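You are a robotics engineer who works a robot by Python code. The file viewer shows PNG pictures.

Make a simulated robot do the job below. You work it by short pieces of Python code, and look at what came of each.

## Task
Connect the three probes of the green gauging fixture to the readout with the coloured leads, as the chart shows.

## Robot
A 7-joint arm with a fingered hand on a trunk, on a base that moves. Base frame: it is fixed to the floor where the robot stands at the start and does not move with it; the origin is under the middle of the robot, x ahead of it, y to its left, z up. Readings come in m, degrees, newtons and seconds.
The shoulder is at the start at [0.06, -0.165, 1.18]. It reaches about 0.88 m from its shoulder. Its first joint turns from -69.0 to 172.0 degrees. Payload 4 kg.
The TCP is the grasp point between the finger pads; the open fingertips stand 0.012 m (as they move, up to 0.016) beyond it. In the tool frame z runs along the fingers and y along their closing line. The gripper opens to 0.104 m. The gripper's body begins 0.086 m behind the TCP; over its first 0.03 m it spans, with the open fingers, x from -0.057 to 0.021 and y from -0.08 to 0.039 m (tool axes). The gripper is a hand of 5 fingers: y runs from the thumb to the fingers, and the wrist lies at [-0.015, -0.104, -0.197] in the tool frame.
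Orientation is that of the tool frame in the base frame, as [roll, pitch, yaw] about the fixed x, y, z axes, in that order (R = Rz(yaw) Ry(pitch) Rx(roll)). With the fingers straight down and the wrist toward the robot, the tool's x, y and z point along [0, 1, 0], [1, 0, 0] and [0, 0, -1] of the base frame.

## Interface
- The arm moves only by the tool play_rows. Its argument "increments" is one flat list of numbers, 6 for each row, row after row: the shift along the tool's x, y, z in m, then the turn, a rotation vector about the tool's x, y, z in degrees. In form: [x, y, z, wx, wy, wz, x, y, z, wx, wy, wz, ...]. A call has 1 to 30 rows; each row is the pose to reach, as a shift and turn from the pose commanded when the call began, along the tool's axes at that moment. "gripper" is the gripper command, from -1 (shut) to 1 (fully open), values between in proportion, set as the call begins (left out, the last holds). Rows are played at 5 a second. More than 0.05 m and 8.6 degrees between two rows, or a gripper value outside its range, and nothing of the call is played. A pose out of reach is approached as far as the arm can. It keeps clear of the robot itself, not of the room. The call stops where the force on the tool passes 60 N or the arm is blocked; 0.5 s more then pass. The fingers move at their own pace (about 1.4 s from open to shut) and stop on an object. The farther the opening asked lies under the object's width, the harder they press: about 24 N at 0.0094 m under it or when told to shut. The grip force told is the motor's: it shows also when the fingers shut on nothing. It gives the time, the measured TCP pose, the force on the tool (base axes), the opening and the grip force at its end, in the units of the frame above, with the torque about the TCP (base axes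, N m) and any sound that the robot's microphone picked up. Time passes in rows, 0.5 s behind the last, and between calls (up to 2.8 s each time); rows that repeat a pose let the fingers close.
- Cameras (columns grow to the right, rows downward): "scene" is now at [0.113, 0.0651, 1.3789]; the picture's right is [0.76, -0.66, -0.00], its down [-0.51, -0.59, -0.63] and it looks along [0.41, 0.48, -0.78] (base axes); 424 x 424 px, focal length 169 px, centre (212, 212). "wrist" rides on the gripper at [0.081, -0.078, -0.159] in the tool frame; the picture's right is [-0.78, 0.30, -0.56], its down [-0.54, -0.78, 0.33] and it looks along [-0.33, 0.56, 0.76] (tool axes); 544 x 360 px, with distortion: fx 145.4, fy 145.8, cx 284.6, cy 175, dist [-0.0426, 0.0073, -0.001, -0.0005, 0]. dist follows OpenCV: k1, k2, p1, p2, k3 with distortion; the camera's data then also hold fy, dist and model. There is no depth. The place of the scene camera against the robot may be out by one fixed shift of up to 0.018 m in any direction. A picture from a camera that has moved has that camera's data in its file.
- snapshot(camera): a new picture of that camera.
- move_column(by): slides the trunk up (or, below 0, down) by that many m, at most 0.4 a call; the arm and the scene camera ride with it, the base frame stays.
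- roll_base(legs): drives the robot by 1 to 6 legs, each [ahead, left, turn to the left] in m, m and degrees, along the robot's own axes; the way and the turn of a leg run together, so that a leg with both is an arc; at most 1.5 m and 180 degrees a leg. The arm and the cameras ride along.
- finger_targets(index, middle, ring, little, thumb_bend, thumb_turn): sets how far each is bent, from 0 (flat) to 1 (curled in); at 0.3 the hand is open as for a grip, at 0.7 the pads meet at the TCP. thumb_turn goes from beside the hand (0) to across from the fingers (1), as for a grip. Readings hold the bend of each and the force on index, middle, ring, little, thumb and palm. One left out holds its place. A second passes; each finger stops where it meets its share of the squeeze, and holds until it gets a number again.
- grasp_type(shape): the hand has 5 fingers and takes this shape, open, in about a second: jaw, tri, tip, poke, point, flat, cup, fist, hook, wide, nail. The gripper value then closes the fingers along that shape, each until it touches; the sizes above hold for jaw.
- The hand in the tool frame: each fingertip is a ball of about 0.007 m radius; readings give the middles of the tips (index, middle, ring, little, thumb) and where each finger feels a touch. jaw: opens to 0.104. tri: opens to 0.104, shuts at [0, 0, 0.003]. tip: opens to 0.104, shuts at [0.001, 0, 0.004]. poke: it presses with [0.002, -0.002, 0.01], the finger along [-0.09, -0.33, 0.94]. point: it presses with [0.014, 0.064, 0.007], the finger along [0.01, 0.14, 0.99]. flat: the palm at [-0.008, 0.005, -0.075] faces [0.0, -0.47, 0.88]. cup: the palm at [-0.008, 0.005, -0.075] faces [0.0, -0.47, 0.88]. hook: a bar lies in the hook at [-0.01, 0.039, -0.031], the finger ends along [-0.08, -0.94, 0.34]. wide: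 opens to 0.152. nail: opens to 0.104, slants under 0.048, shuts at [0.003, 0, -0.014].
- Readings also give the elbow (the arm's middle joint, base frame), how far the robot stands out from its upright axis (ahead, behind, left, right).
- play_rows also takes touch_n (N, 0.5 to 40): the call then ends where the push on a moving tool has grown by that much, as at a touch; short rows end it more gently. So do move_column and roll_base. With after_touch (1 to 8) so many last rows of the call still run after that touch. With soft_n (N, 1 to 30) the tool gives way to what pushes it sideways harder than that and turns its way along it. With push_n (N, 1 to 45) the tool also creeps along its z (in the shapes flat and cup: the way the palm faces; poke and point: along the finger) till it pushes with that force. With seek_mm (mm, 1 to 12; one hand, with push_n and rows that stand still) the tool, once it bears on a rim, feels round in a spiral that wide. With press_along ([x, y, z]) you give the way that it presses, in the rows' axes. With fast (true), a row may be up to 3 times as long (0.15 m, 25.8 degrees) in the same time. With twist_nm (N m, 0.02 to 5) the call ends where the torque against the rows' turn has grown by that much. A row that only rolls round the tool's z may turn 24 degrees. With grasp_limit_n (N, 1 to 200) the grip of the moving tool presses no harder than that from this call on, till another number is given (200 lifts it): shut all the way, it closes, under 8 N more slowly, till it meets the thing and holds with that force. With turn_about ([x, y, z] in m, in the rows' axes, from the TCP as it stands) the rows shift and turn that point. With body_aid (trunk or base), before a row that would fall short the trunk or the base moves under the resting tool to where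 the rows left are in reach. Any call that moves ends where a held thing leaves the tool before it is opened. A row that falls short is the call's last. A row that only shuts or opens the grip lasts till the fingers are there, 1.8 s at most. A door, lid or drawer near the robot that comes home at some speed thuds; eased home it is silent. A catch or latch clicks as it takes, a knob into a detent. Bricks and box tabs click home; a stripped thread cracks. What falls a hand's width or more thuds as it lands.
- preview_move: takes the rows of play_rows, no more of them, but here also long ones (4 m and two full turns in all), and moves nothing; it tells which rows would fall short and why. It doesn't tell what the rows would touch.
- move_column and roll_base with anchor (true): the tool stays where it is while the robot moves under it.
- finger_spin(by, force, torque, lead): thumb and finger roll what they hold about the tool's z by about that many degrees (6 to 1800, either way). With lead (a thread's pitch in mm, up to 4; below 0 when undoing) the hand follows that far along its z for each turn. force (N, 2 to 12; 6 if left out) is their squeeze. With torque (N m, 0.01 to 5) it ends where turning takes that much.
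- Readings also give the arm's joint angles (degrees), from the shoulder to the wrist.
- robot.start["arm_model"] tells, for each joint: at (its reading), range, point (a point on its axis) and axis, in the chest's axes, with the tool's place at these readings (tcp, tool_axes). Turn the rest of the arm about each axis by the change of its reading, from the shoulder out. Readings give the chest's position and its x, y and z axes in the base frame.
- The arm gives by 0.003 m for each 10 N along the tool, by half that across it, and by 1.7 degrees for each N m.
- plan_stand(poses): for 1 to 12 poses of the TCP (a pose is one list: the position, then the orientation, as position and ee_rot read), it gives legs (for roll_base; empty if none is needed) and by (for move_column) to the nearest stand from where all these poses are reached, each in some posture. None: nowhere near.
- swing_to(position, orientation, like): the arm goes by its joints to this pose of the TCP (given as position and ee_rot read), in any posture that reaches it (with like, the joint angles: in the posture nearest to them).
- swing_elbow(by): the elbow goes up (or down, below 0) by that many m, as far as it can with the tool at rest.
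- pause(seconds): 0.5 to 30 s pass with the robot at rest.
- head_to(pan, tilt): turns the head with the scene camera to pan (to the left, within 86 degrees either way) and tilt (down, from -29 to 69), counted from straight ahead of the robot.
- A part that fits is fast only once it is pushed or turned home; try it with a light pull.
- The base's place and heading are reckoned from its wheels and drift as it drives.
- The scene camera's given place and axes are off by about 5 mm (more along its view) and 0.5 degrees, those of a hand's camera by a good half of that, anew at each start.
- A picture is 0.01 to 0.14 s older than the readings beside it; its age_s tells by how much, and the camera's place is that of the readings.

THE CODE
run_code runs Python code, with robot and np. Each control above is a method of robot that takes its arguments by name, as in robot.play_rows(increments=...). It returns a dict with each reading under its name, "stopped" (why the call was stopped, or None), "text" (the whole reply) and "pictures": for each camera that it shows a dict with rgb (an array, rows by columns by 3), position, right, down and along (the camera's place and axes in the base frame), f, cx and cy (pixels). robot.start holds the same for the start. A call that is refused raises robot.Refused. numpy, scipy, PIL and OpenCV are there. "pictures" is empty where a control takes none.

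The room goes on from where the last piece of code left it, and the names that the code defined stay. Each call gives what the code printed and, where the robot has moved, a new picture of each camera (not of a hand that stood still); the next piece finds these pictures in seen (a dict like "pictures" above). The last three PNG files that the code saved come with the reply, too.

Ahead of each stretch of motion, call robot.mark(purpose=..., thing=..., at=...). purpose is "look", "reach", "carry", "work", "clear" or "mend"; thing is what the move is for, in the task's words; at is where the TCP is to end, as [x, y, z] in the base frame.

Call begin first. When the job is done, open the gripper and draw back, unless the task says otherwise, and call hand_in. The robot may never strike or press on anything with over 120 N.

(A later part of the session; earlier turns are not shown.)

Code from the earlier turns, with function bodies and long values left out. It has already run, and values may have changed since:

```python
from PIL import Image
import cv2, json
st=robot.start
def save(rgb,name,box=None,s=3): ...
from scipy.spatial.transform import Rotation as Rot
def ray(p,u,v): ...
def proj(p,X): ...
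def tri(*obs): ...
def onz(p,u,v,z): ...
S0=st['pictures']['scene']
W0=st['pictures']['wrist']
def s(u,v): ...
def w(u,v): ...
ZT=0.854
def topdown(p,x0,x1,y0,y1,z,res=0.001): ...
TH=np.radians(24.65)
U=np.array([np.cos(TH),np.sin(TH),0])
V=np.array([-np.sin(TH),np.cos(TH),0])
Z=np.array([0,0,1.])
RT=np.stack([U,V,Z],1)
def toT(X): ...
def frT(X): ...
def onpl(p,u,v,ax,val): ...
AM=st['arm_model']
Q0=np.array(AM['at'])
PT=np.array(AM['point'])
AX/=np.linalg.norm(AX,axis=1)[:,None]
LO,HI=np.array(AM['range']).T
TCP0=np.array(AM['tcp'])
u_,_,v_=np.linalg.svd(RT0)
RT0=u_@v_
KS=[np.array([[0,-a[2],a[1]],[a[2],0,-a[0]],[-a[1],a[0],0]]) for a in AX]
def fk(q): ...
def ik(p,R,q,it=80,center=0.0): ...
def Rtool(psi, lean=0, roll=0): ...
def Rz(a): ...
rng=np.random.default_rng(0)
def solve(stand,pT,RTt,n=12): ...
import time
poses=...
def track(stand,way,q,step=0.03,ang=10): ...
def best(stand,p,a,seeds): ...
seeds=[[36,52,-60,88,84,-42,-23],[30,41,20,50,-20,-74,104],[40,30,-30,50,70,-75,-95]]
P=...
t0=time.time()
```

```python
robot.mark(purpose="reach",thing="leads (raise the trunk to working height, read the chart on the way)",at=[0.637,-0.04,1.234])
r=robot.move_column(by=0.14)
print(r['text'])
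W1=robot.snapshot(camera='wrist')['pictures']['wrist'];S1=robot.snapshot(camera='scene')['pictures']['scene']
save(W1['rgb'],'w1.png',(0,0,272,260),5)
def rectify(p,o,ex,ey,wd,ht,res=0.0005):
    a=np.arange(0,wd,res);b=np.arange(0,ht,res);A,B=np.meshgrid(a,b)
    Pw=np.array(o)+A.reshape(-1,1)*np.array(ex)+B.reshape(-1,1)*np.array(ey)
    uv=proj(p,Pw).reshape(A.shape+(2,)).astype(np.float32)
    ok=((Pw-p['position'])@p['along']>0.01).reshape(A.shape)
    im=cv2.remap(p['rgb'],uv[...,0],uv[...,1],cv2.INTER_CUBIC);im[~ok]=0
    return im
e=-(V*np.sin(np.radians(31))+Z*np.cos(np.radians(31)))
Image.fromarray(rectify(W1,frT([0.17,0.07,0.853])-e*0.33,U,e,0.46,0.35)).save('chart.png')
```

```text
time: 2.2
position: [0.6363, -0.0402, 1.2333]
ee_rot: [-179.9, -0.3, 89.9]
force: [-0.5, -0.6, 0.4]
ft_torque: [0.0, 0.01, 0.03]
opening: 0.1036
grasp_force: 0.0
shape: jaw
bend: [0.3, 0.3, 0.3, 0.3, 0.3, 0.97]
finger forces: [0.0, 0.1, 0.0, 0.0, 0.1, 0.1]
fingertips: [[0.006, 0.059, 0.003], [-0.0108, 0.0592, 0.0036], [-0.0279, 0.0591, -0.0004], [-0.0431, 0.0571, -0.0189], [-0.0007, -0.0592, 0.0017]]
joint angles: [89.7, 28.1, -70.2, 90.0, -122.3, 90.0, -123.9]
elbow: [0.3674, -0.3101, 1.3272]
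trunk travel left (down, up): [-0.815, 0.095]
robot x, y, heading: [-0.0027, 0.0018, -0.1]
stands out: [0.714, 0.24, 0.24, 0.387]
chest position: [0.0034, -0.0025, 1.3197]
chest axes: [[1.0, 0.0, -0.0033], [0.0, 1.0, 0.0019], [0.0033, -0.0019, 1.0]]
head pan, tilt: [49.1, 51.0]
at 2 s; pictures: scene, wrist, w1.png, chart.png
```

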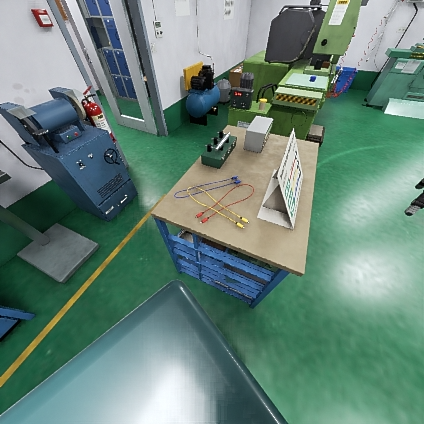

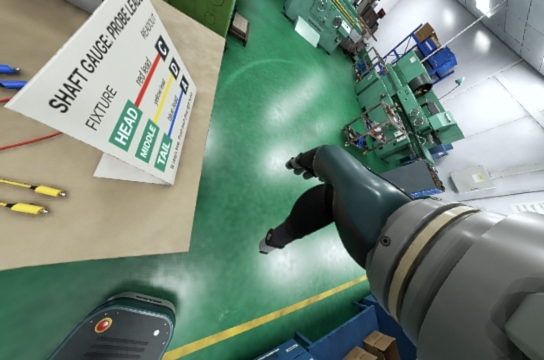

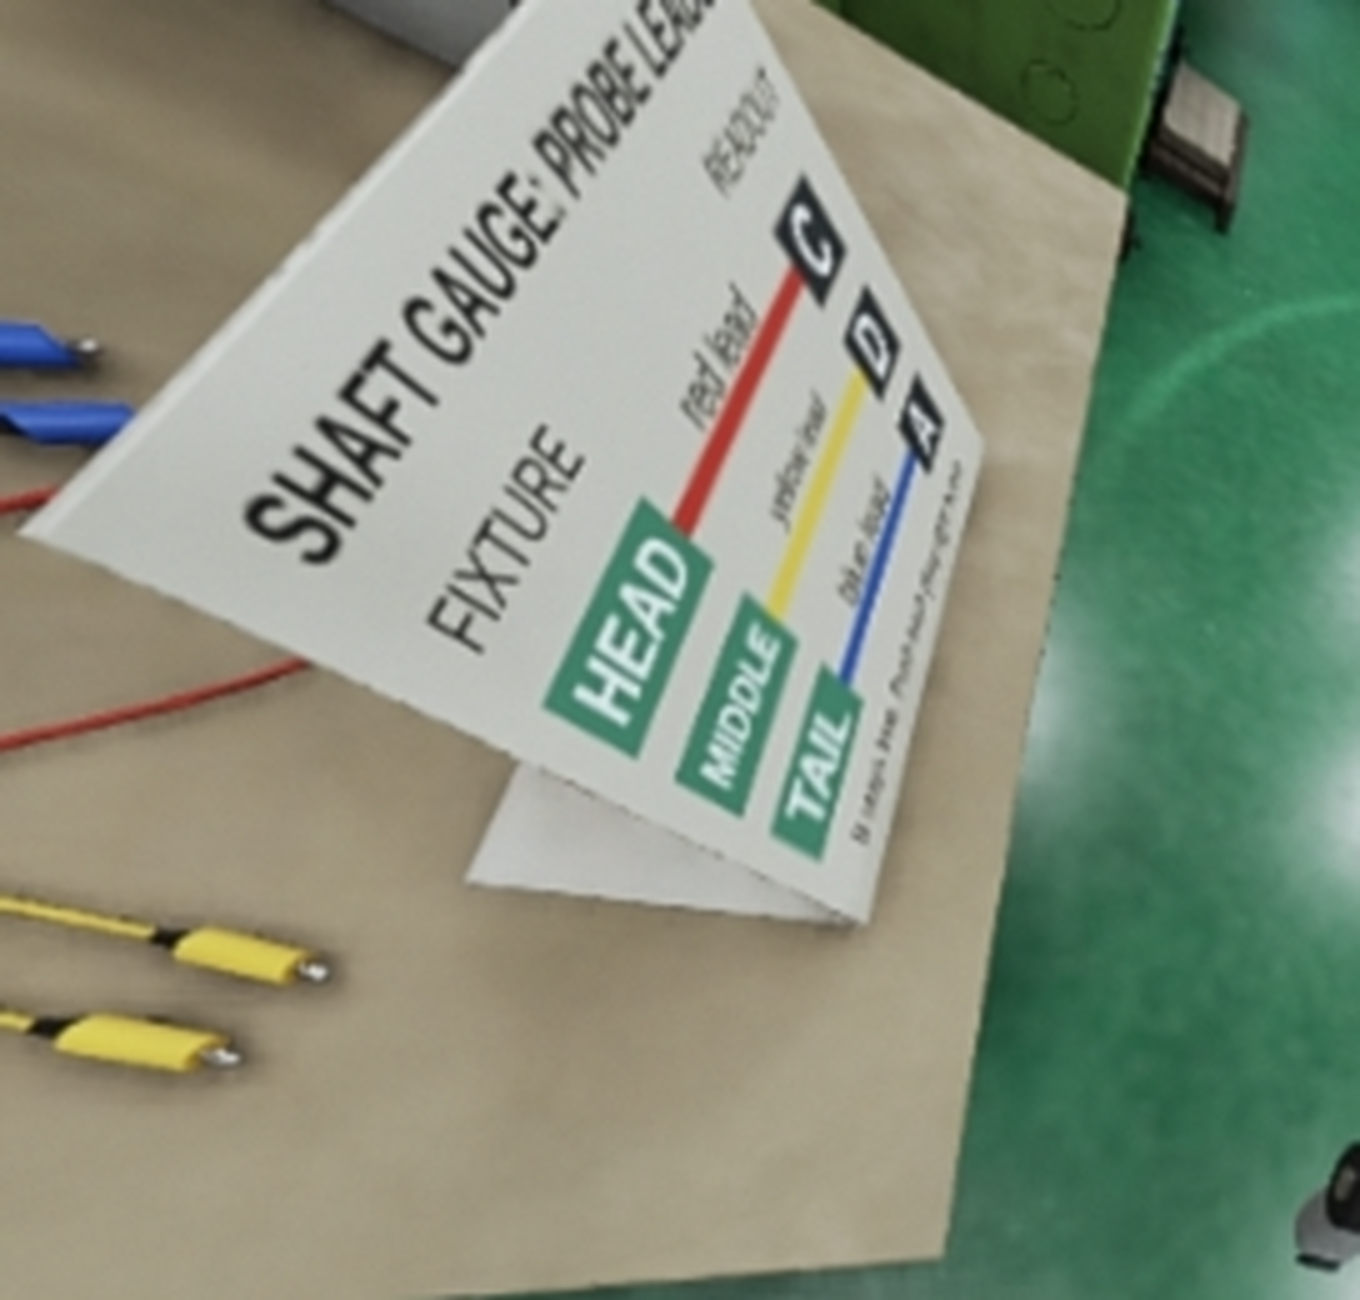

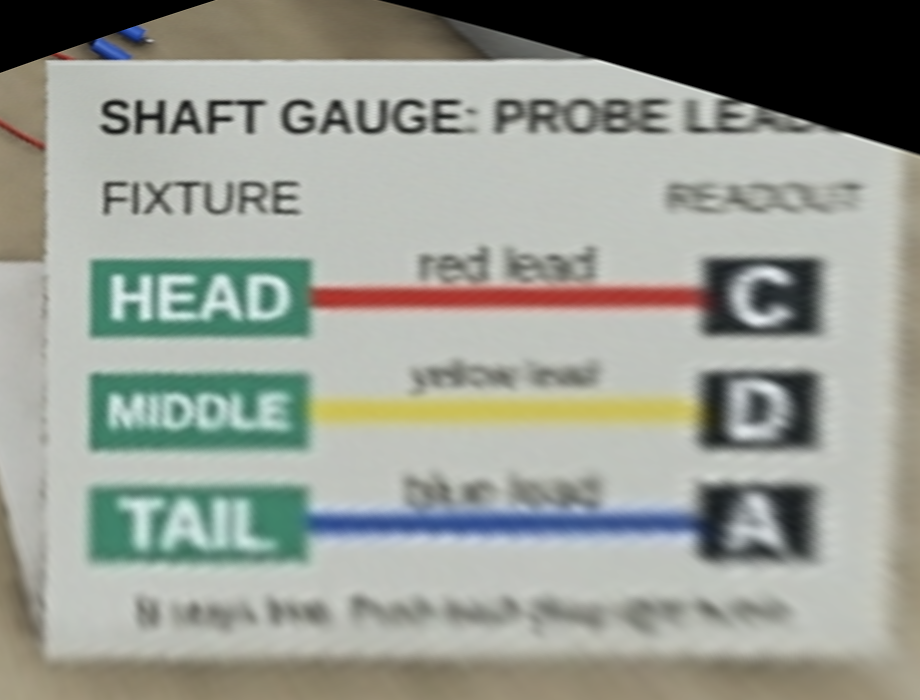

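```python
for uv in [(58/3,935/3),(0,965/3)]: print('blue thing',toT(onz(S0,*uv,0)),toT(onz(S0,*uv,0.15)))
cr=[toT(onz(S0,160+u/12-.5,145+v/12-.5,ZT)) for u,v in [(620,510),(700,445),(800,505),(715,560),(300,290),(400,262),(530,310),(340,360)]]
print(np.array(cr))
for dv in (0.2,0.27,0.35,0.45):
    Wx=dict(W1);Wx['position']=W1['position']+V*dv+U*0.03;print(dv,proj(Wx,frT(np.array(cr))).round(0).tolist())
def base_T(r):
    x,y,h=r['robot x, y, heading'];p=toT([x,y,0]);return p[0],p[1],h-np.degrees(TH)
def legs_to(cur,targets):
    legs=[]
    for t in targets:
        d=np.array(t[:2])-cur[:2];dh=t[2]-cur[2]
        hm=np.radians(cur[2]+dh/2);k=1 if abs(dh)<1e-3 else np.radians(dh/2)/np.sin(np.radians(dh/2))
        legs.append([float(k*(d[0]*np.cos(hm)+d[1]*np.sin(hm))),float(k*(-d[0]*np.sin(hm)+d[1]*np.cos(hm))),float(dh)]);cur=np.array(t,float)
    return legs
print(base_T(r))
```

```text
blue thing [-0.7382  1.5679  0.    ] [-0.6967  1.4223  0.15  ]
blue thing [-0.8304  1.6257  0.    ] [-0.7789  1.4738  0.15  ]
[[0.1594 0.4699 0.854 ]
 [0.2056 0.4569 0.854 ]
 [0.1898 0.409  0.854 ]
 [0.1493 0.4267 0.854 ]
 [0.2268 0.6481 0.854 ]
 [0.2609 0.6191 0.854 ]
 [0.2541 0.5542 0.854 ]
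 [0.1935 0.6101 0.854 ]]
0.2 [[62.0, 199.0], [80.0, 181.0], [106.0, 189.0], [89.0, 205.0], [-148.0, 151.0], [-57.0, 141.0], [19.0, 154.0], [-88.0, 175.0]]
0.27 [[106.0, 201.0], [120.0, 185.0], [141.0, 192.0], [128.0, 206.0], [-17.0, 162.0], [26.0, 152.0], [72.0, 161.0], [12.0, 181.0]]
0.35 [[147.0, 204.0], [157.0, 188.0], [175.0, 195.0], [165.0, 208.0], [57.0, 170.0], [83.0, 160.0], [117.0, 167.0], [76.0, 185.0]]
0.45 [[188.0, 206.0], [195.0, 192.0], [210.0, 198.0], [203.0, 210.0], [117.0, 177.0], [135.0, 167.0], [162.0, 173.0], [132.0, 190.0]]
(np.float64(-0.48846787409907416), np.float64(0.2199728755395336), np.float64(-24.75))
at 2 s; pictures: none, as the robot has not moved
```

```python
robot.mark(purpose="reach",thing="leads (drive round to the free side of the table)",at=(np.array(r['position'])+V*0.31+U*0.03).round(3).tolist())
cur=np.array(base_T(r));legs=legs_to(cur,[(cur[0]+0.03,cur[1]+0.31,cur[2])]);print(legs)
r=robot.roll_base(legs=legs);print(r['text'])
def snap(c='wrist'): return robot.snapshot(camera=c)['pictures'][c]
W2=snap();S2=snap('scene')
save(W2['rgb'],'w2.png',(0,110,200,260),7)
save(W2['rgb'],'w2b.png',(0,0,300,200),4.5)
```

```text
[[-0.10254022342185032, 0.29408417601189807, 0.0]]
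time: 5.0
position: [0.5336, 0.2584, 1.2328]
ee_rot: [-179.9, -0.2, 89.9]
force: [0.3, 0.3, 0.2]
ft_torque: [0.02, 0.0, 0.0]
opening: 0.1036
grasp_force: 0.0
shape: jaw
bend: [0.3, 0.3, 0.3, 0.3, 0.3, 0.97]
finger forces: [0.0, 0.1, 0.0, 0.0, 0.1, 0.0]
fingertips: [[0.006, 0.059, 0.003], [-0.0108, 0.0592, 0.0036], [-0.0279, 0.0591, -0.0004], [-0.0431, 0.0571, -0.0189], [-0.0007, -0.0592, 0.0017]]
joint angles: [89.7, 28.1, -70.2, 90.0, -122.3, 90.0, -124.0]
elbow: [0.2659, -0.0097, 1.3227]
trunk travel left (down, up): [-0.815, 0.095]
robot x, y, heading: [-0.1074, 0.2976, 0.2]
stands out: [0.714, 0.24, 0.24, 0.387]
chest position: [-0.101, 0.2962, 1.3201]
chest axes: [[1.0, 0.0001, -0.0032], [-0.0001, 1.0, 0.0018], [0.0032, -0.0018, 1.0]]
head pan, tilt: [49.1, 51.0]
at 5 s; pictures: scene, wrist, w2.png, w2b.png
```

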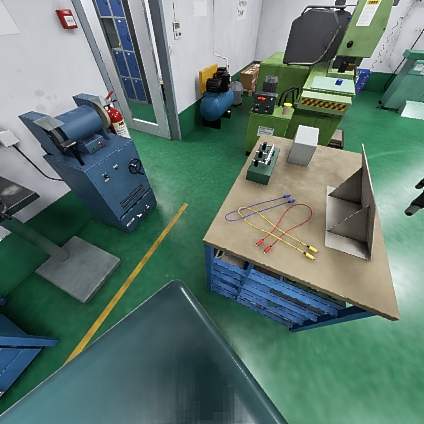

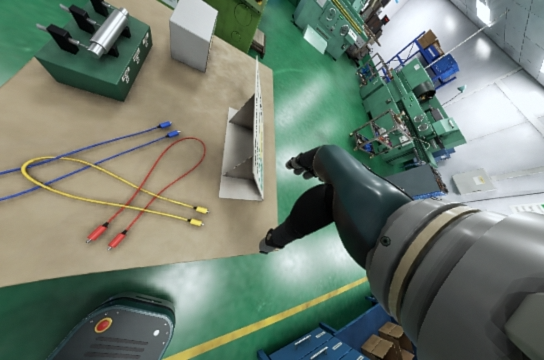

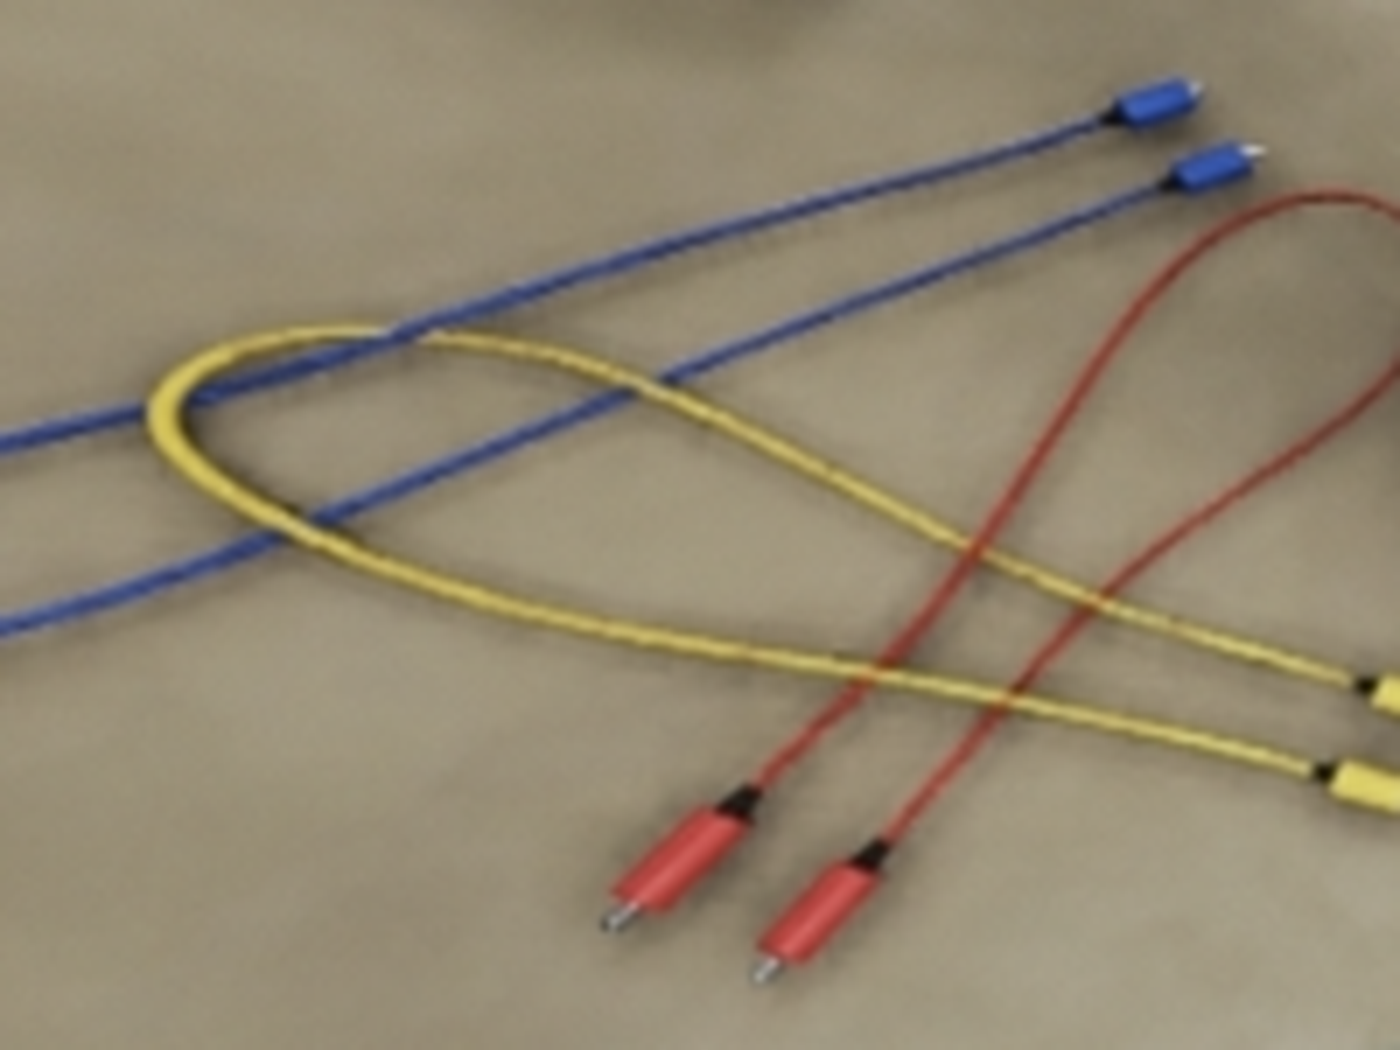

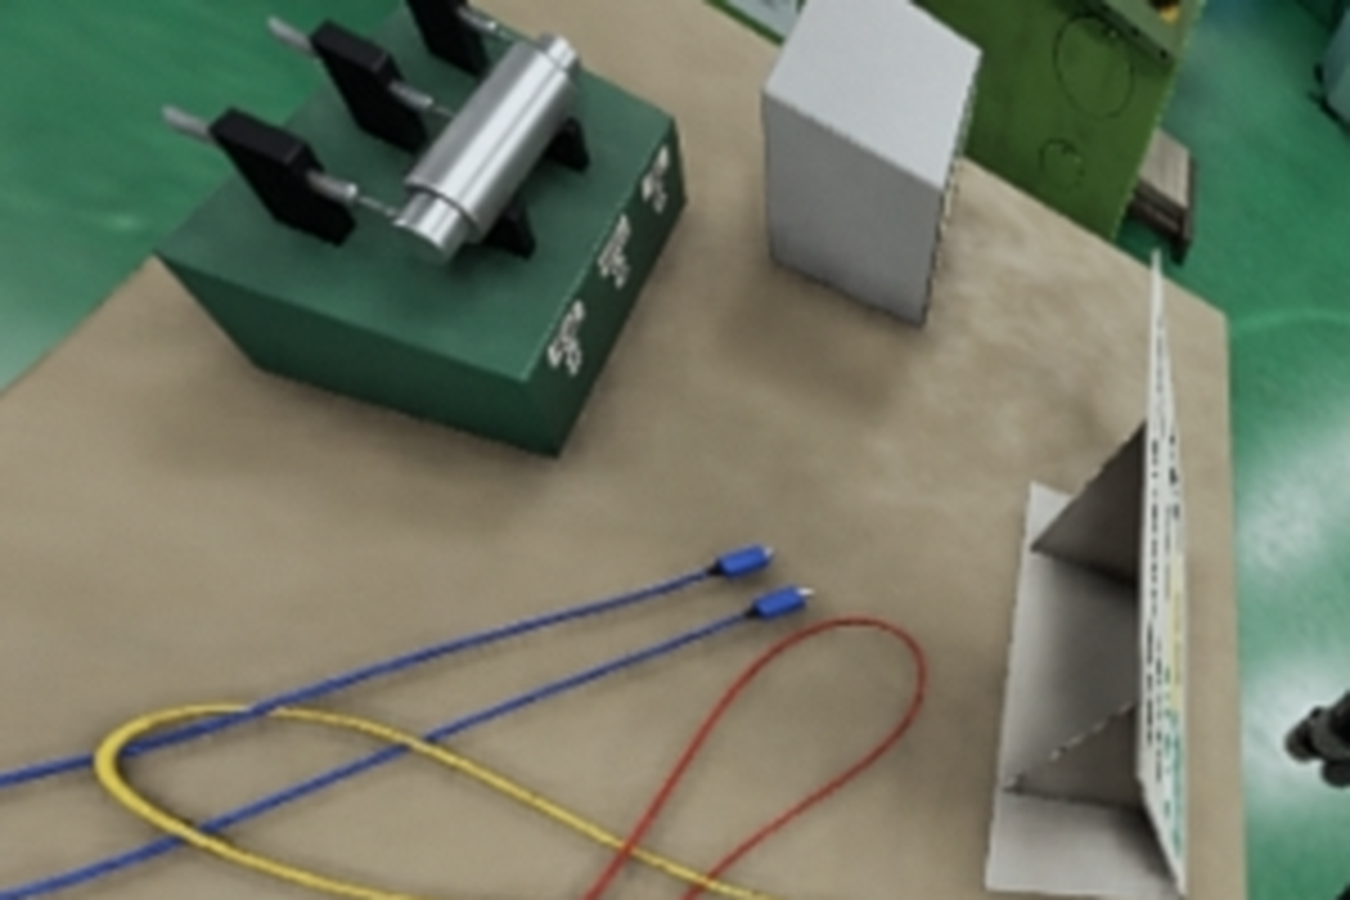

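```python
save(W2['rgb'],'w2.png',(112,178,172,223),22)
save(W2['rgb'],'w2b.png',(10,145,110,200),13)
def w2(u,v,s=4.5,x0=0,y0=0): return (W2,x0+u/s-.5,y0+v/s-.5)
for n,uv in dict(fx1=(255,365),fx2=(555,457),fx3=(687,200),r1=(772,258),r2=(922,326),t4=(1227,318),ch2=(987,886),ch4=(1032,484)).items(): print(n,toT(onz(*w2(*uv),ZT)))
print(onpl(*w2(527,377),0,0.477),onpl(*w2(160,250),0,0.477),onpl(*w2(675,117),1,0.56))
for n,uv in dict(r1tip=(607,925),r1f=(637,903),r1b=(728,815),r2tip=(758,975),r2f=(783,955),r2b=(862,868),b1b=(1122,110),b1f=(1190,93),b2b=(1178,178),b2f=(1243,156)).items(): print(n,toT(onz(*w2(*uv,7,0,110),ZT+0.009)))
Image.fromarray(rectify(W2,frT([0.46,0.562,0.94]),U,-Z,0.36,0.10,0.0003)).save('fx.png')
```

```text
fx1 [0.472  0.6892 0.854 ]
fx2 [0.472  0.5627 0.854 ]
fx3 [0.7814 0.563  0.854 ]
r1 [0.7589 0.4963 0.854 ]
r2 [0.7606 0.3707 0.854 ]
t4 [1.0693 0.0093 0.854 ]
ch2 [0.1974 0.2445 0.854 ]
ch4 [0.6111 0.2468 0.854 ]
[0.477  0.5627 0.918 ] [0.477  0.6909 0.916 ] [0.7713 0.56   0.9258]
r1tip [0.0666 0.5154 0.863 ]
r1f [0.0728 0.5109 0.863 ]
r1b [0.0998 0.4979 0.863 ]
r2tip [0.0491 0.4776 0.863 ]
r2f [0.0548 0.4733 0.863 ]
r2b [0.0818 0.4605 0.863 ]
b1b [0.4143 0.4552 0.863 ]
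b1f [0.4339 0.4326 0.863 ]
b2b [0.3854 0.4275 0.863 ]
b2f [0.4064 0.4054 0.863 ]
at 5 s; pictures: w2.png, w2b.png, fx.png
```

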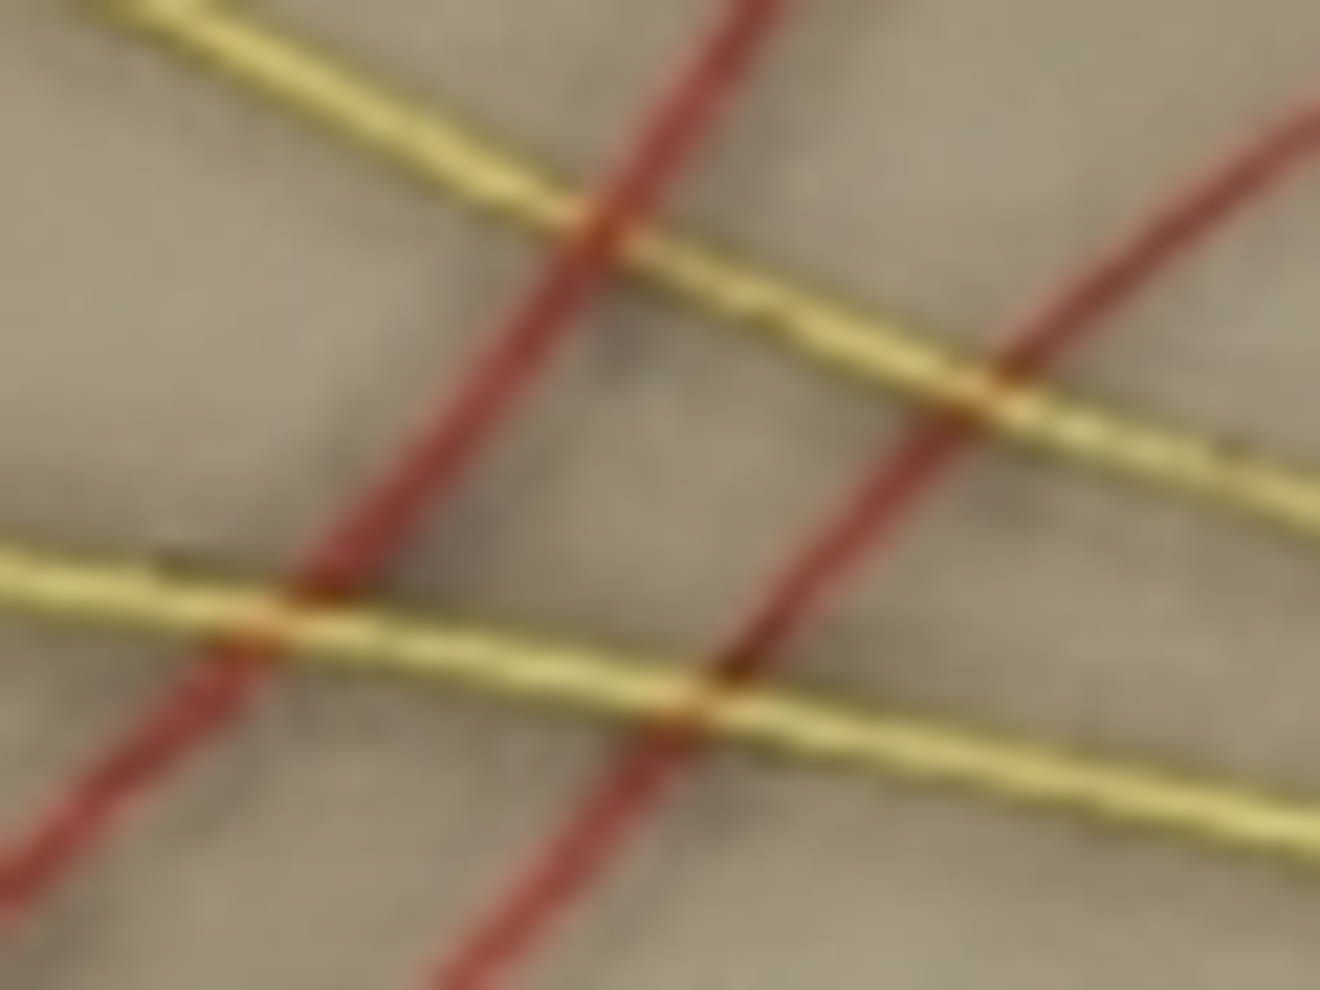

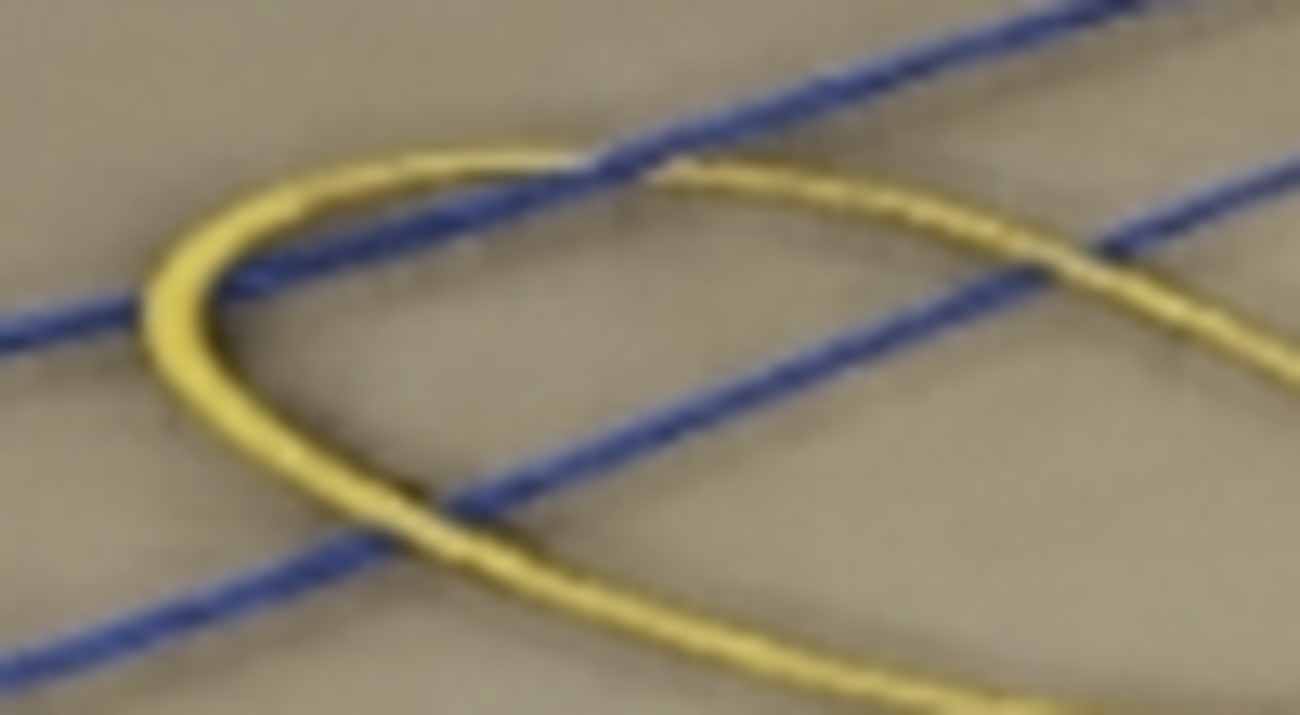

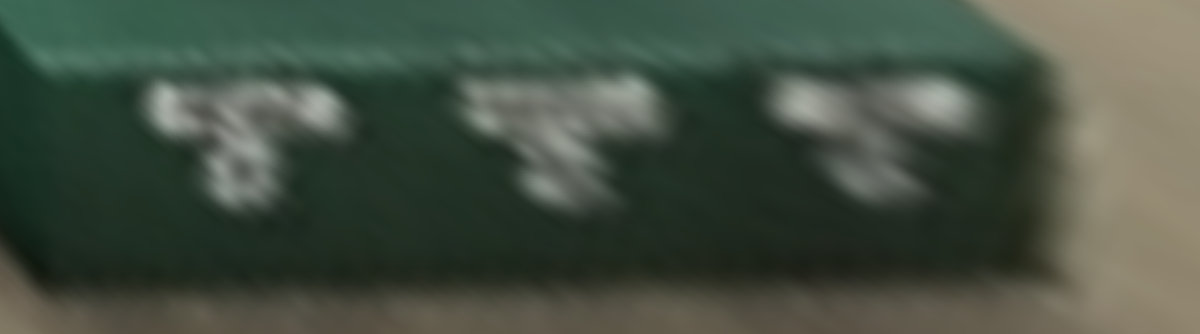

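```python
sa=(0.28,1.02,-35,1.32);sb=(0.76,1.02,-35,1.32)
m,qr=best(sa,(0.085,0.50,1.02),(65,10,0),seeds);print(m,qr)
def rep(n,o):
    if o is None: print(n,'FAIL');return None
    q=o[:,:7];print(n,'margin',np.minimum(q-LO,HI-q).min(0).round(0),'J6',q[:,5].min().round(),q[:,5].max().round(),'end',o[-1].round(2));return q[-1]
q=rep('red',track(sa,[((0.085,0.5,1.02),(425,10,0)),((0.085,0.5,0.867),(425,10,0))],qr))
q=rep('F1',track(sa,[((0.085,0.5,0.867),(425,10,0)),((0.1,0.49,0.95),(425,10,0)),((0.53,0.45,0.93),(360,10,0)),((0.535,0.54,0.89),(360,10,0))],q))
q=rep('red2',track(sa,[((0.535,0.54,0.89),(360,10,0)),((0.53,0.5,0.97),(360,10,0)),((0.07,0.465,0.95),(425,10,0)),((0.07,0.465,0.867),(425,10,0))],q))
q=rep('lift',track(sa,[((0.07,0.465,0.867),(425,10,0)),((0.08,0.465,0.94),(425,10,0)),((0.2,0.42,0.94),(360,10,0))],q))
q=rep('C',track(sb,[((0.68,0.42,0.94),(360,10,0)),((0.78,0.28,0.92),(360,10,0)),((0.91,0.28,0.9),(360,10,0)),((0.91,0.345,0.89),(360,10,0))],q))
q=rep('out',track(sb,[((0.91,0.345,0.89),(360,10,0)),((0.9,0.3,1.05),(360,10,0)),((0.75,0.45,1.1),(260,10,0)),((0.62,0.42,1.08),(159,20,10))],q))
q=rep('yel',track(sa,[((0.14,0.42,1.08),(159,20,10)),((0.135,0.295,0.867),(159,20,10))],q))
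q=rep('F2',track(sa,[((0.135,0.295,0.867),(159,20,10)),((0.135,0.42,0.95),(159,20,10)),((0.55,0.44,0.95),(360,10,0)),((0.63,0.54,0.89),(360,10,0))],q))
```

```text
25.10430881068858 [  58.2268  110.7874  -92.6116   87.6449  127.3522  -89.8957 -130.6649]
red margin [112.  39.  39.  58.  24.  29.  27.] J6 -86.0 -71.0 end [  47.85   92.14 -107.52   72.04  139.54  -70.84 -145.01    0.04    0.58    1.31]
F1 margin [100.  46.  42.  49.  27.  35.  31.] J6 -80.0 -36.0 end [ 33.56  65.51 -59.03  94.52  88.96 -36.23 -18.73   0.14   0.55   1.2 ]
red2 margin [78. 47. 67. 48. 20. 34. 23.] J6 -81.0 -39.0 end [  20.84   87.94  -79.62   60.18  140.66  -77.4  -149.48    0.05    0.57    1.29]
lift FAIL
Traceback (most recent call last):
  File "code12", line 10, in <module>
    q=rep('C',track(sb,[((0.68,0.42,0.94),(360,10,0)),((0.78,0.28,0.92),(360,10,0)),((0.91,0.28,0.9),(360,10,0)),((0.91,0.345,0.89),(360,10,0))],q))
              ~~~~~^^^^^^^^^^^^^^^^^^^^^^^^^^^^^^^^^^^^^^^^^^^^^^^^^^^^^^^^^^^^^^^^^^^^^^^^^^^^^^^^^^^^^^^^^^^^^^^^^^^^^^^^^^^^^^^^^^^^^^^^^^^^^^^^
  File "code7", line 7, in track
    q,ok=ik(Rs.T@(p0+(p1-p0)*t-b),Rs.T@Rtool(*(a0+(a1-a0)*t)),q,it=12)
         ~~^^^^^^^^^^^^^^^^^^^^^^^^^^^^^^^^^^^^^^^^^^^^^^^^^^^^^^^^^^^
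  File "code5", line 17, in ik
    P,Rc,pts,axs=fk(q)
                 ~~^^^
  File "code5", line 11, in fk
    a=np.radians(q[i]-Q0[i]);K=KS[i];Ri=np.eye(3)+np.sin(a)*K+(1-np.cos(a))*K@K
                 ~^^^
IndexError: too many indices for array: array is 0-dimensional, but 1 were indexed
at 5 s; pictures: none, as the robot has not moved
```

```python
def best2(stand,p,a,sign,n=10):
    u,v,h,z=stand;Rs=Rz(h);res=[]
    for i in range(n):
        q=rng.uniform(LO,HI)*0.7;q[5]=sign*60;q[3]=70
        q,ok=ik(Rs.T@(np.array(p)-[u,v,z]),Rs.T@Rtool(*a),q,center=0.5)
        if ok and q[5]*sign>0: res.append((np.minimum(q-LO,HI-q).min(),q))
    return max(res,key=lambda a:a[0]) if res else (-1,None)
def ev(o):
    if o is None: return 'FAIL'
    q=o[:,:7];m=np.minimum(q-LO,HI-q).min(0);return 'm%d(J%d) |J6|>%d dq%d'%(m.min(),m.argmin()+1,np.abs(q[:,5]).min(),np.abs(np.diff(q,axis=0)).max())
redw=[((0.085,0.5,0.867),(65,10,0)),((0.1,0.49,0.95),(65,10,0)),((0.53,0.45,0.93),(0,10,0)),((0.535,0.54,0.89),(0,10,0)),((0.53,0.5,0.97),(0,10,0)),((0.07,0.465,0.95),(65,10,0)),((0.07,0.465,0.867),(65,10,0)),((0.08,0.465,0.94),(65,10,0)),((0.3,0.42,0.94),(20,10,0))]
t0=time.time()
for stand in [(0.15,1.02,-35,1.32),(0.28,1.02,-35,1.32),(0.15,1.02,-35,1.22),(0.25,1.02,-35,1.22),(0.2,1.02,-55,1.25)]:
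  for sg in (1,-1):
    m,q=best2(stand,*redw[0],sg)
    a='none' if q is None else ev(track(stand,redw,q))
    ye=0 if sg>0 else 360
    yw=[((0.135,0.295,0.867),(159,20,10)),((0.135,0.42,0.95),(159,20,10)),((0.55,0.44,0.95),(ye,10,0)),((0.63,0.54,0.89),(ye,10,0))]
    m,q2=best2(stand,*yw[0],sg)
    b='none' if q2 is None else ev(track(stand,yw,q2))
    print(stand,sg,'red',a,None if q is None else q.round(0),'| yel',b,None if q2 is None else q2.round(0))
print(time.time()-t0)
```

```text
(0.15, 1.02, -35, 1.32) 1 red m6(J7) |J6|>35 dq7 [ 35.  85. -80.  78. -51.  72.  56.] | yel m9(J6) |J6|>36 dq13 [  59.   66.  -94.   63. -110.   80.   -1.]
(0.15, 1.02, -35, 1.32) -1 red m29(J6) |J6|>54 dq8 [   2.   83.  -41.   78.  123.  -75. -122.] | yel m3(J2) |J6|>64 dq11 [ 42.   9.  65.  63. -65. -82. 116.]
(0.28, 1.02, -35, 1.32) 1 red m10(J7) |J6|>36 dq9 [-11.  93. -52.  72. -36.  69.  33.] | yel m6(J7) |J6|>36 dq14 [  26.   79.  -62.   68. -115.   74.   -8.]
(0.28, 1.02, -35, 1.32) -1 red m3(J6) |J6|>56 dq7 [ -43.   62.   25.   72.   97.  -97. -131.] | yel m7(J2) |J6|>67 dq9 [ 47.  14.  89.  68. -75. -66.  98.]
(0.15, 1.02, -35, 1.22) 1 red FAIL [ -8. 101. -36.  90. -41.  73.  56.] | yel m2(J2) |J6|>48 dq15 [ 84.   5. 111.  75.  58.  53. -71.]
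(0.15, 1.02, -35, 1.22) -1 red m24(J6) |J6|>57 dq7 [  32.   96.  -67.   90.  130.  -79. -118.] | yel FAIL [ 57.   4.  75.  75. -83. -81. 102.]
(0.25, 1.02, -35, 1.22) 1 red m7(J1) |J6|>11 dq20 [  2. 107. -60.  86. -33.  72.  38.] | yel m5(J2) |J6|>65 dq17 [ 63.  10.  90.  79.  92.  68. -91.]
(0.25, 1.02, -35, 1.22) -1 red m21(J6) |J6|>46 dq8 [  56.  104.  -97.   86.  129.  -82. -130.] | yel m0(J6) |J6|>78 dq8 [ 51.  12.  77.  79. -74. -80.  91.]
(0.2, 1.02, -55, 1.25) 1 red m7(J7) |J6|>39 dq6 [ 64.  72. -90.  80. -63.  89.  64.] | yel m5(J6) |J6|>41 dq13 [  77.   50. -103.   64. -112.   88.   -6.]
(0.2, 1.02, -55, 1.25) -1 red m6(J6) |J6|>58 dq6 [  54.   72.  -77.   80.  113.  -92. -114.] | yel m3(J2) |J6|>67 dq11 [ 46.   0.  41.  64. -60. -93. 114.]
10.144895553588867
at 5 s; pictures: none, as the robot has not moved
```

```python
def settle(p,R,q,n=4):
    for i in range(n):
        P,Rc,pts,axs=fk(q)
        J=np.vstack([np.cross(axs,P-pts).T,0.3*axs.T]);nv=np.linalg.svd(J)[2][-1]
        ts=np.linspace(-4,4,17);Qs=q+ts[:,None]*nv
        c=(1/np.maximum(Qs-LO+5,.1)**2+1/np.maximum(HI-Qs+5,.1)**2).sum(1)
        t=ts[c.argmin()]
        if t==0: break
        q2,ok=ik(p,R,q+t*nv,it=8)
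        if ok: q=q2
    return q
def track(stand,way,q,step=0.03,ang=8):
    u,v,h,z=stand;Rs=Rz(h);b=np.array([u,v,z]);out=[]
    q=settle(Rs.T@(np.array(way[0][0])-b),Rs.T@Rtool(*way[0][1]),q,40);out.append(np.r_[q,Rs@fk(q)[2][3]+b])
    for (p0,a0),(p1,a1) in zip(way[:-1],way[1:]):
        p0,p1,a0,a1=map(np.array,(p0,p1,a0,a1))
        n=int(max(np.linalg.norm(p1-p0)/step,np.abs(a1-a0).max()/ang))+1
        for t in np.linspace(0,1,n+1)[1:]:
            p=Rs.T@(p0+(p1-p0)*t-b);R=Rs.T@Rtool(*(a0+(a1-a0)*t))
            q,ok=ik(p,R,q,it=15)
            if not ok: return None
            q=settle(p,R,q,3);out.append(np.r_[q,Rs@fk(q)[2][3]+b])
    return np.array(out)
t0=time.time()
for stand in [(0.15,1.02,-35,1.32),(0.25,1.02,-35,1.32),(0.15,1.02,-35,1.25),(0.25,1.02,-35,1.25),(0.2,1.02,-45,1.32),(0.15,1.02,-20,1.32)]:
  for sg in (1,-1):
    m,q=best2(stand,*redw[0],sg)
    o=None if q is None else track(stand,redw,q)
    ye=0 if sg>0 else 360
    yw=[((0.135,0.295,0.867),(159,20,10)),((0.135,0.42,0.95),(159,20,10)),((0.55,0.44,0.95),(ye,10,0)),((0.63,0.54,0.89),(ye,10,0))]
    m,q2=best2(stand,*yw[0],sg)
    o2=None if q2 is None else track(stand,yw,q2)
    print(stand,sg,'red',ev(o),None if o is None else o[0,:7].round(0),'| yel',ev(o2),None if o2 is None else o2[0,:7].round(0))
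print(time.time()-t0)
```

```text
(0.15, 1.02, -35, 1.32) 1 red m21(J7) |J6|>17 dq10 [ 23.  84. -67.  78. -52.  73.  56.] | yel m20(J6) |J6|>26 dq10 [  60.   66.  -96.   63. -109.   79.   -0.]
(0.15, 1.02, -35, 1.32) -1 red m32(J6) |J6|>46 dq10 [  -0.   82.  -39.   78.  123.  -75. -122.] | yel m13(J2) |J6|>47 dq13 [ 50.   6.  80.  63. -80. -73. 113.]
(0.25, 1.02, -35, 1.32) 1 red m19(J7) |J6|>15 dq10 [ 10.  91. -68.  74. -42.  70.  39.] | yel m8(J6) |J6|>16 dq12 [  46.   77.  -84.   67. -112.   74.   -5.]
(0.25, 1.02, -35, 1.32) -1 red m11(J6) |J6|>42 dq18 [  21.   91.  -78.   74.  138.  -70. -141.] | yel m8(J2) |J6|>25 dq15 [ 49.  12.  88.  67. -78. -67. 101.]
(0.15, 1.02, -35, 1.25) 1 red m15(J3) |J6|>19 dq10 [ 14.  93. -54.  87. -50.  76.  60.] | yel m11(J6) |J6|>26 dq11 [  71.   73. -100.   72. -109.   87.   -0.]
(0.15, 1.02, -35, 1.25) -1 red m26(J6) |J6|>51 dq8 [  29.   93.  -68.   87.  129.  -76. -120.] | yel m12(J2) |J6|>52 dq12 [ 59.   3.  83.  72. -88. -74. 105.]
(0.25, 1.02, -35, 1.25) 1 red m11(J7) |J6|>20 dq10 [  9. 102. -65.  83. -38.  72.  40.] | yel m6(J2) |J6|>31 dq19 [ 69.  12. 102.  77.  82.  57. -87.]
(0.25, 1.02, -35, 1.25) -1 red m24(J6) |J6|>47 dq12 [  49.  100.  -96.   83.  132.  -77. -134.] | yel m6(J2) |J6|>20 dq17 [ 60.  11.  91.  76. -86. -67.  92.]
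(0.2, 1.02, -45, 1.32) 1 red m22(J7) |J6|>18 dq9 [ 41.  78. -80.  75. -59.  79.  56.] | yel m20(J6) |J6|>26 dq10 [  65.   59.  -99.   61. -112.   79.   -4.]
(0.2, 1.02, -45, 1.32) -1 red m24(J6) |J6|>47 dq6 [  28.   77.  -62.   75.  116.  -82. -122.] | yel m13(J2) |J6|>48 dq13 [ 43.   5.  60.  61. -66. -81. 115.]
(0.15, 1.02, -20, 1.32) 1 red m16(J7) |J6|>13 dq10 [  5.  97. -77.  79. -21.  60.  34.] | yel m12(J6) |J6|>19 dq12 [  29.   83.  -73.   68. -103.   72.    1.]
(0.15, 1.02, -20, 1.32) -1 red m8(J6) |J6|>39 dq11 [ -48.   52.   37.   79.   96.  -97. -119.] | yel m16(J2) |J6|>28 dq14 [ 49.  18.  96.  68. -81. -68. 106.]
17.20603609085083
at 5 s; pictures: none, as the robot has not moved
```

```python
sa=(0.17,1.02,-35,1.32)
pre=(0.082,0.505,1.0);apre=(65,10,0)
qg=track(sa,[(pre,apre),(pre,apre)],ik(Rz(-35).T@(np.array(pre)-[0.17,1.02,1.32]),Rz(-35).T@Rtool(*apre),[20,82,-55,85,123,-75,-122])[0])[-1,:7];print(qg)
qa=np.array(r['joint angles'])
for stand in [base_T(r)+(1.32,),(-0.26,1.04,-35,1.32)]:
    print(stand)
    for t in np.linspace(0,1,11):
        Pp,Rc,pts,_=fk(qa+(qg-qa)*t);Rs=Rz(stand[2]);b=np.array([stand[0],stand[1],stand[3]])
        print((Rs@Pp+b).round(2),(Rs@pts[5]+b).round(2),(Rs@pts[3]+b).round(2))
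```

```text
[  43.3744  101.6433  -76.401    92.9317  129.7451  -82.18   -117.9888]
(np.float64(-0.46025630736855183), np.float64(0.53248501530791), np.float64(-24.45), 1.32)
[0.1  0.24 1.24] [-0.    0.27  1.43] [-0.25  0.1   1.33]
[0.08 0.29 1.2 ] [-0.01  0.21  1.39] [-0.29  0.08  1.3 ]
[0.07 0.31 1.22] [-0.03  0.15  1.35] [-0.33  0.06  1.28]
[0.08 0.27 1.27] [-0.06  0.1   1.31] [-0.37  0.04  1.27]
[0.09 0.17 1.29] [-0.1   0.05  1.27] [-0.42  0.03  1.26]
[0.08 0.03 1.26] [-0.14  0.01  1.23] [-0.46  0.03  1.26]
[ 0.01 -0.1   1.17] [-0.2  -0.02  1.21] [-0.51  0.03  1.27]
[-0.11 -0.17  1.06] [-0.25 -0.05  1.19] [-0.55  0.03  1.28]
[-0.25 -0.16  0.98] [-0.31 -0.08  1.18] [-0.59  0.04  1.3 ]
[-0.38 -0.08  0.96] [-0.37 -0.09  1.18] [-0.62  0.05  1.33]
[-0.45  0.01  1.  ] [-0.43 -0.1   1.19] [-0.64  0.07  1.36]
(-0.26, 1.04, -35, 1.32)
[0.24 0.65 1.24] [0.14 0.7  1.43] [-0.14  0.58  1.33]
[0.22 0.7  1.2 ] [0.12 0.64 1.39] [-0.18  0.56  1.3 ]
[0.22 0.73 1.22] [0.09 0.59 1.35] [-0.22  0.55  1.28]
[0.22 0.69 1.27] [0.05 0.54 1.31] [-0.26  0.54  1.27]
[0.22 0.58 1.29] [0.01 0.5  1.27] [-0.31  0.54  1.26]
[0.18 0.44 1.26] [-0.04  0.47  1.23] [-0.36  0.54  1.26]
[0.09 0.33 1.17] [-0.1   0.45  1.21] [-0.4   0.55  1.27]
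[-0.05  0.29  1.06] [-0.16  0.43  1.19] [-0.44  0.56  1.28]
[-0.18  0.32  0.98] [-0.23  0.42  1.18] [-0.47  0.58  1.3 ]
[-0.29  0.42  0.96] [-0.29  0.41  1.18] [-0.5   0.6   1.33]
[-0.35  0.52  1.  ] [-0.35  0.41  1.19] [-0.53  0.62  1.36]
at 5 s; pictures: none, as the robot has not moved
```

```python
def eul(Rw): return Rot.from_matrix(Rw).as_euler('xyz',degrees=True)
def Rof(r): return Rot.from_euler('xyz',r['ee_rot'],degrees=True).as_matrix()
def brief(r): 
    print('t',r['time'],'stop',r['stopped'],'| T',toT(r['position']).round(4),'F(T)',(np.array(r['force'])@RT).round(1),'open',r['opening'],'grip',r['grasp_force'],'q',r['joint angles'],'elbowT',toT(r['elbow']).round(2),'ff',r['finger forces'],'chest z',r['chest position'][2])
pre=(0.082,0.505,1.04)
bu,bv,bh=base_T(r)
prel=Rz(-35).T@(np.array(pre)-[0.17,1.02,0]);Rrel=Rz(-35).T@Rtool(*apre)
pw=frT(Rz(bh)@prel+[bu,bv,0]);Rw=RT@Rz(bh)@Rrel
robot.mark(purpose="reach",thing="red lead, first plug",at=frT(pre).round(3).tolist())
r=robot.swing_to(position=pw.tolist(),orientation=eul(Rw).tolist(),like=[35,98,-68,93,128,-82,-118])
print(r['text']);brief(r)
```

```text
time: 11.8
position: [0.117, -0.1737, 1.0406]
ee_rot: [-180.0, -10.2, -169.8]
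force: [0.4, -0.1, -0.5]
ft_torque: [0.01, -0.02, -0.01]
opening: 0.1039
grasp_force: 0.0
shape: jaw
bend: [0.3, 0.3, 0.3, 0.3, 0.3, 0.97]
finger forces: [0.0, 0.0, 0.1, 0.0, 0.1, 0.0]
fingertips: [[0.006, 0.059, 0.003], [-0.0108, 0.0592, 0.0036], [-0.0279, 0.0591, -0.0004], [-0.0431, 0.0571, -0.0189], [-0.0007, -0.0592, 0.0017]]
joint angles: [37.1, 106.9, -67.7, 97.5, 132.4, -83.9, -116.4]
elbow: [-0.0883, -0.1975, 1.3911]
trunk travel left (down, up): [-0.815, 0.095]
robot x, y, heading: [-0.1075, 0.2977, 0.2]
stands out: [0.346, 0.24, 0.24, 0.624]
chest position: [-0.1039, 0.2931, 1.3232]
chest axes: [[1.0, 0.0001, -0.0006], [-0.0001, 1.0, 0.0043], [0.0006, -0.0043, 1.0]]
head pan, tilt: [49.1, 51.0]
t 11.8 stop None | T [-0.4529  0.0105  1.0406] F(T) [ 0.3 -0.3 -0.5] open 0.1039 grip 0.0 q [37.1, 106.9, -67.7, 97.5, 132.4, -83.9, -116.4] elbowT [-0.65  0.07  1.39] ff [0.0, 0.0, 0.1, 0.0, 0.1, 0.0] chest z 1.3232
at 12 s; pictures: scene, wrist
```

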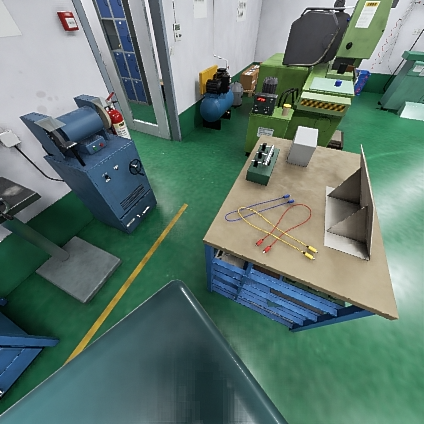

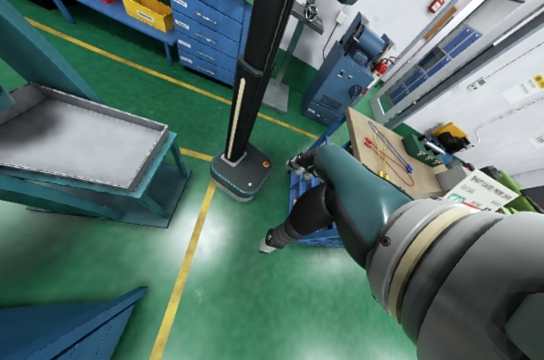

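```python
W3=seen['wrist']
x0,y0=195,135
im=Image.fromarray(W3['rgb']).crop((x0,y0,x0+100,y0+85)).resize((1200,1020),Image.LANCZOS)
from PIL import ImageDraw
d=ImageDraw.Draw(im);bx,by,bhh=r['robot x, y, heading']
for z,col in((0.03,'red'),(0.2,'yellow')):
    pts=[np.array([bx+0.275*np.cos(a),by+0.275*np.sin(a),z]) for a in np.linspace(0,2*np.pi,60)]
    uv=(proj(W3,np.array(pts))+.5-[x0,y0])*12;d.line([tuple(p) for p in uv],fill=col,width=2)
im.save('b.png')
```

```text
at 12 s; pictures: b.png
```

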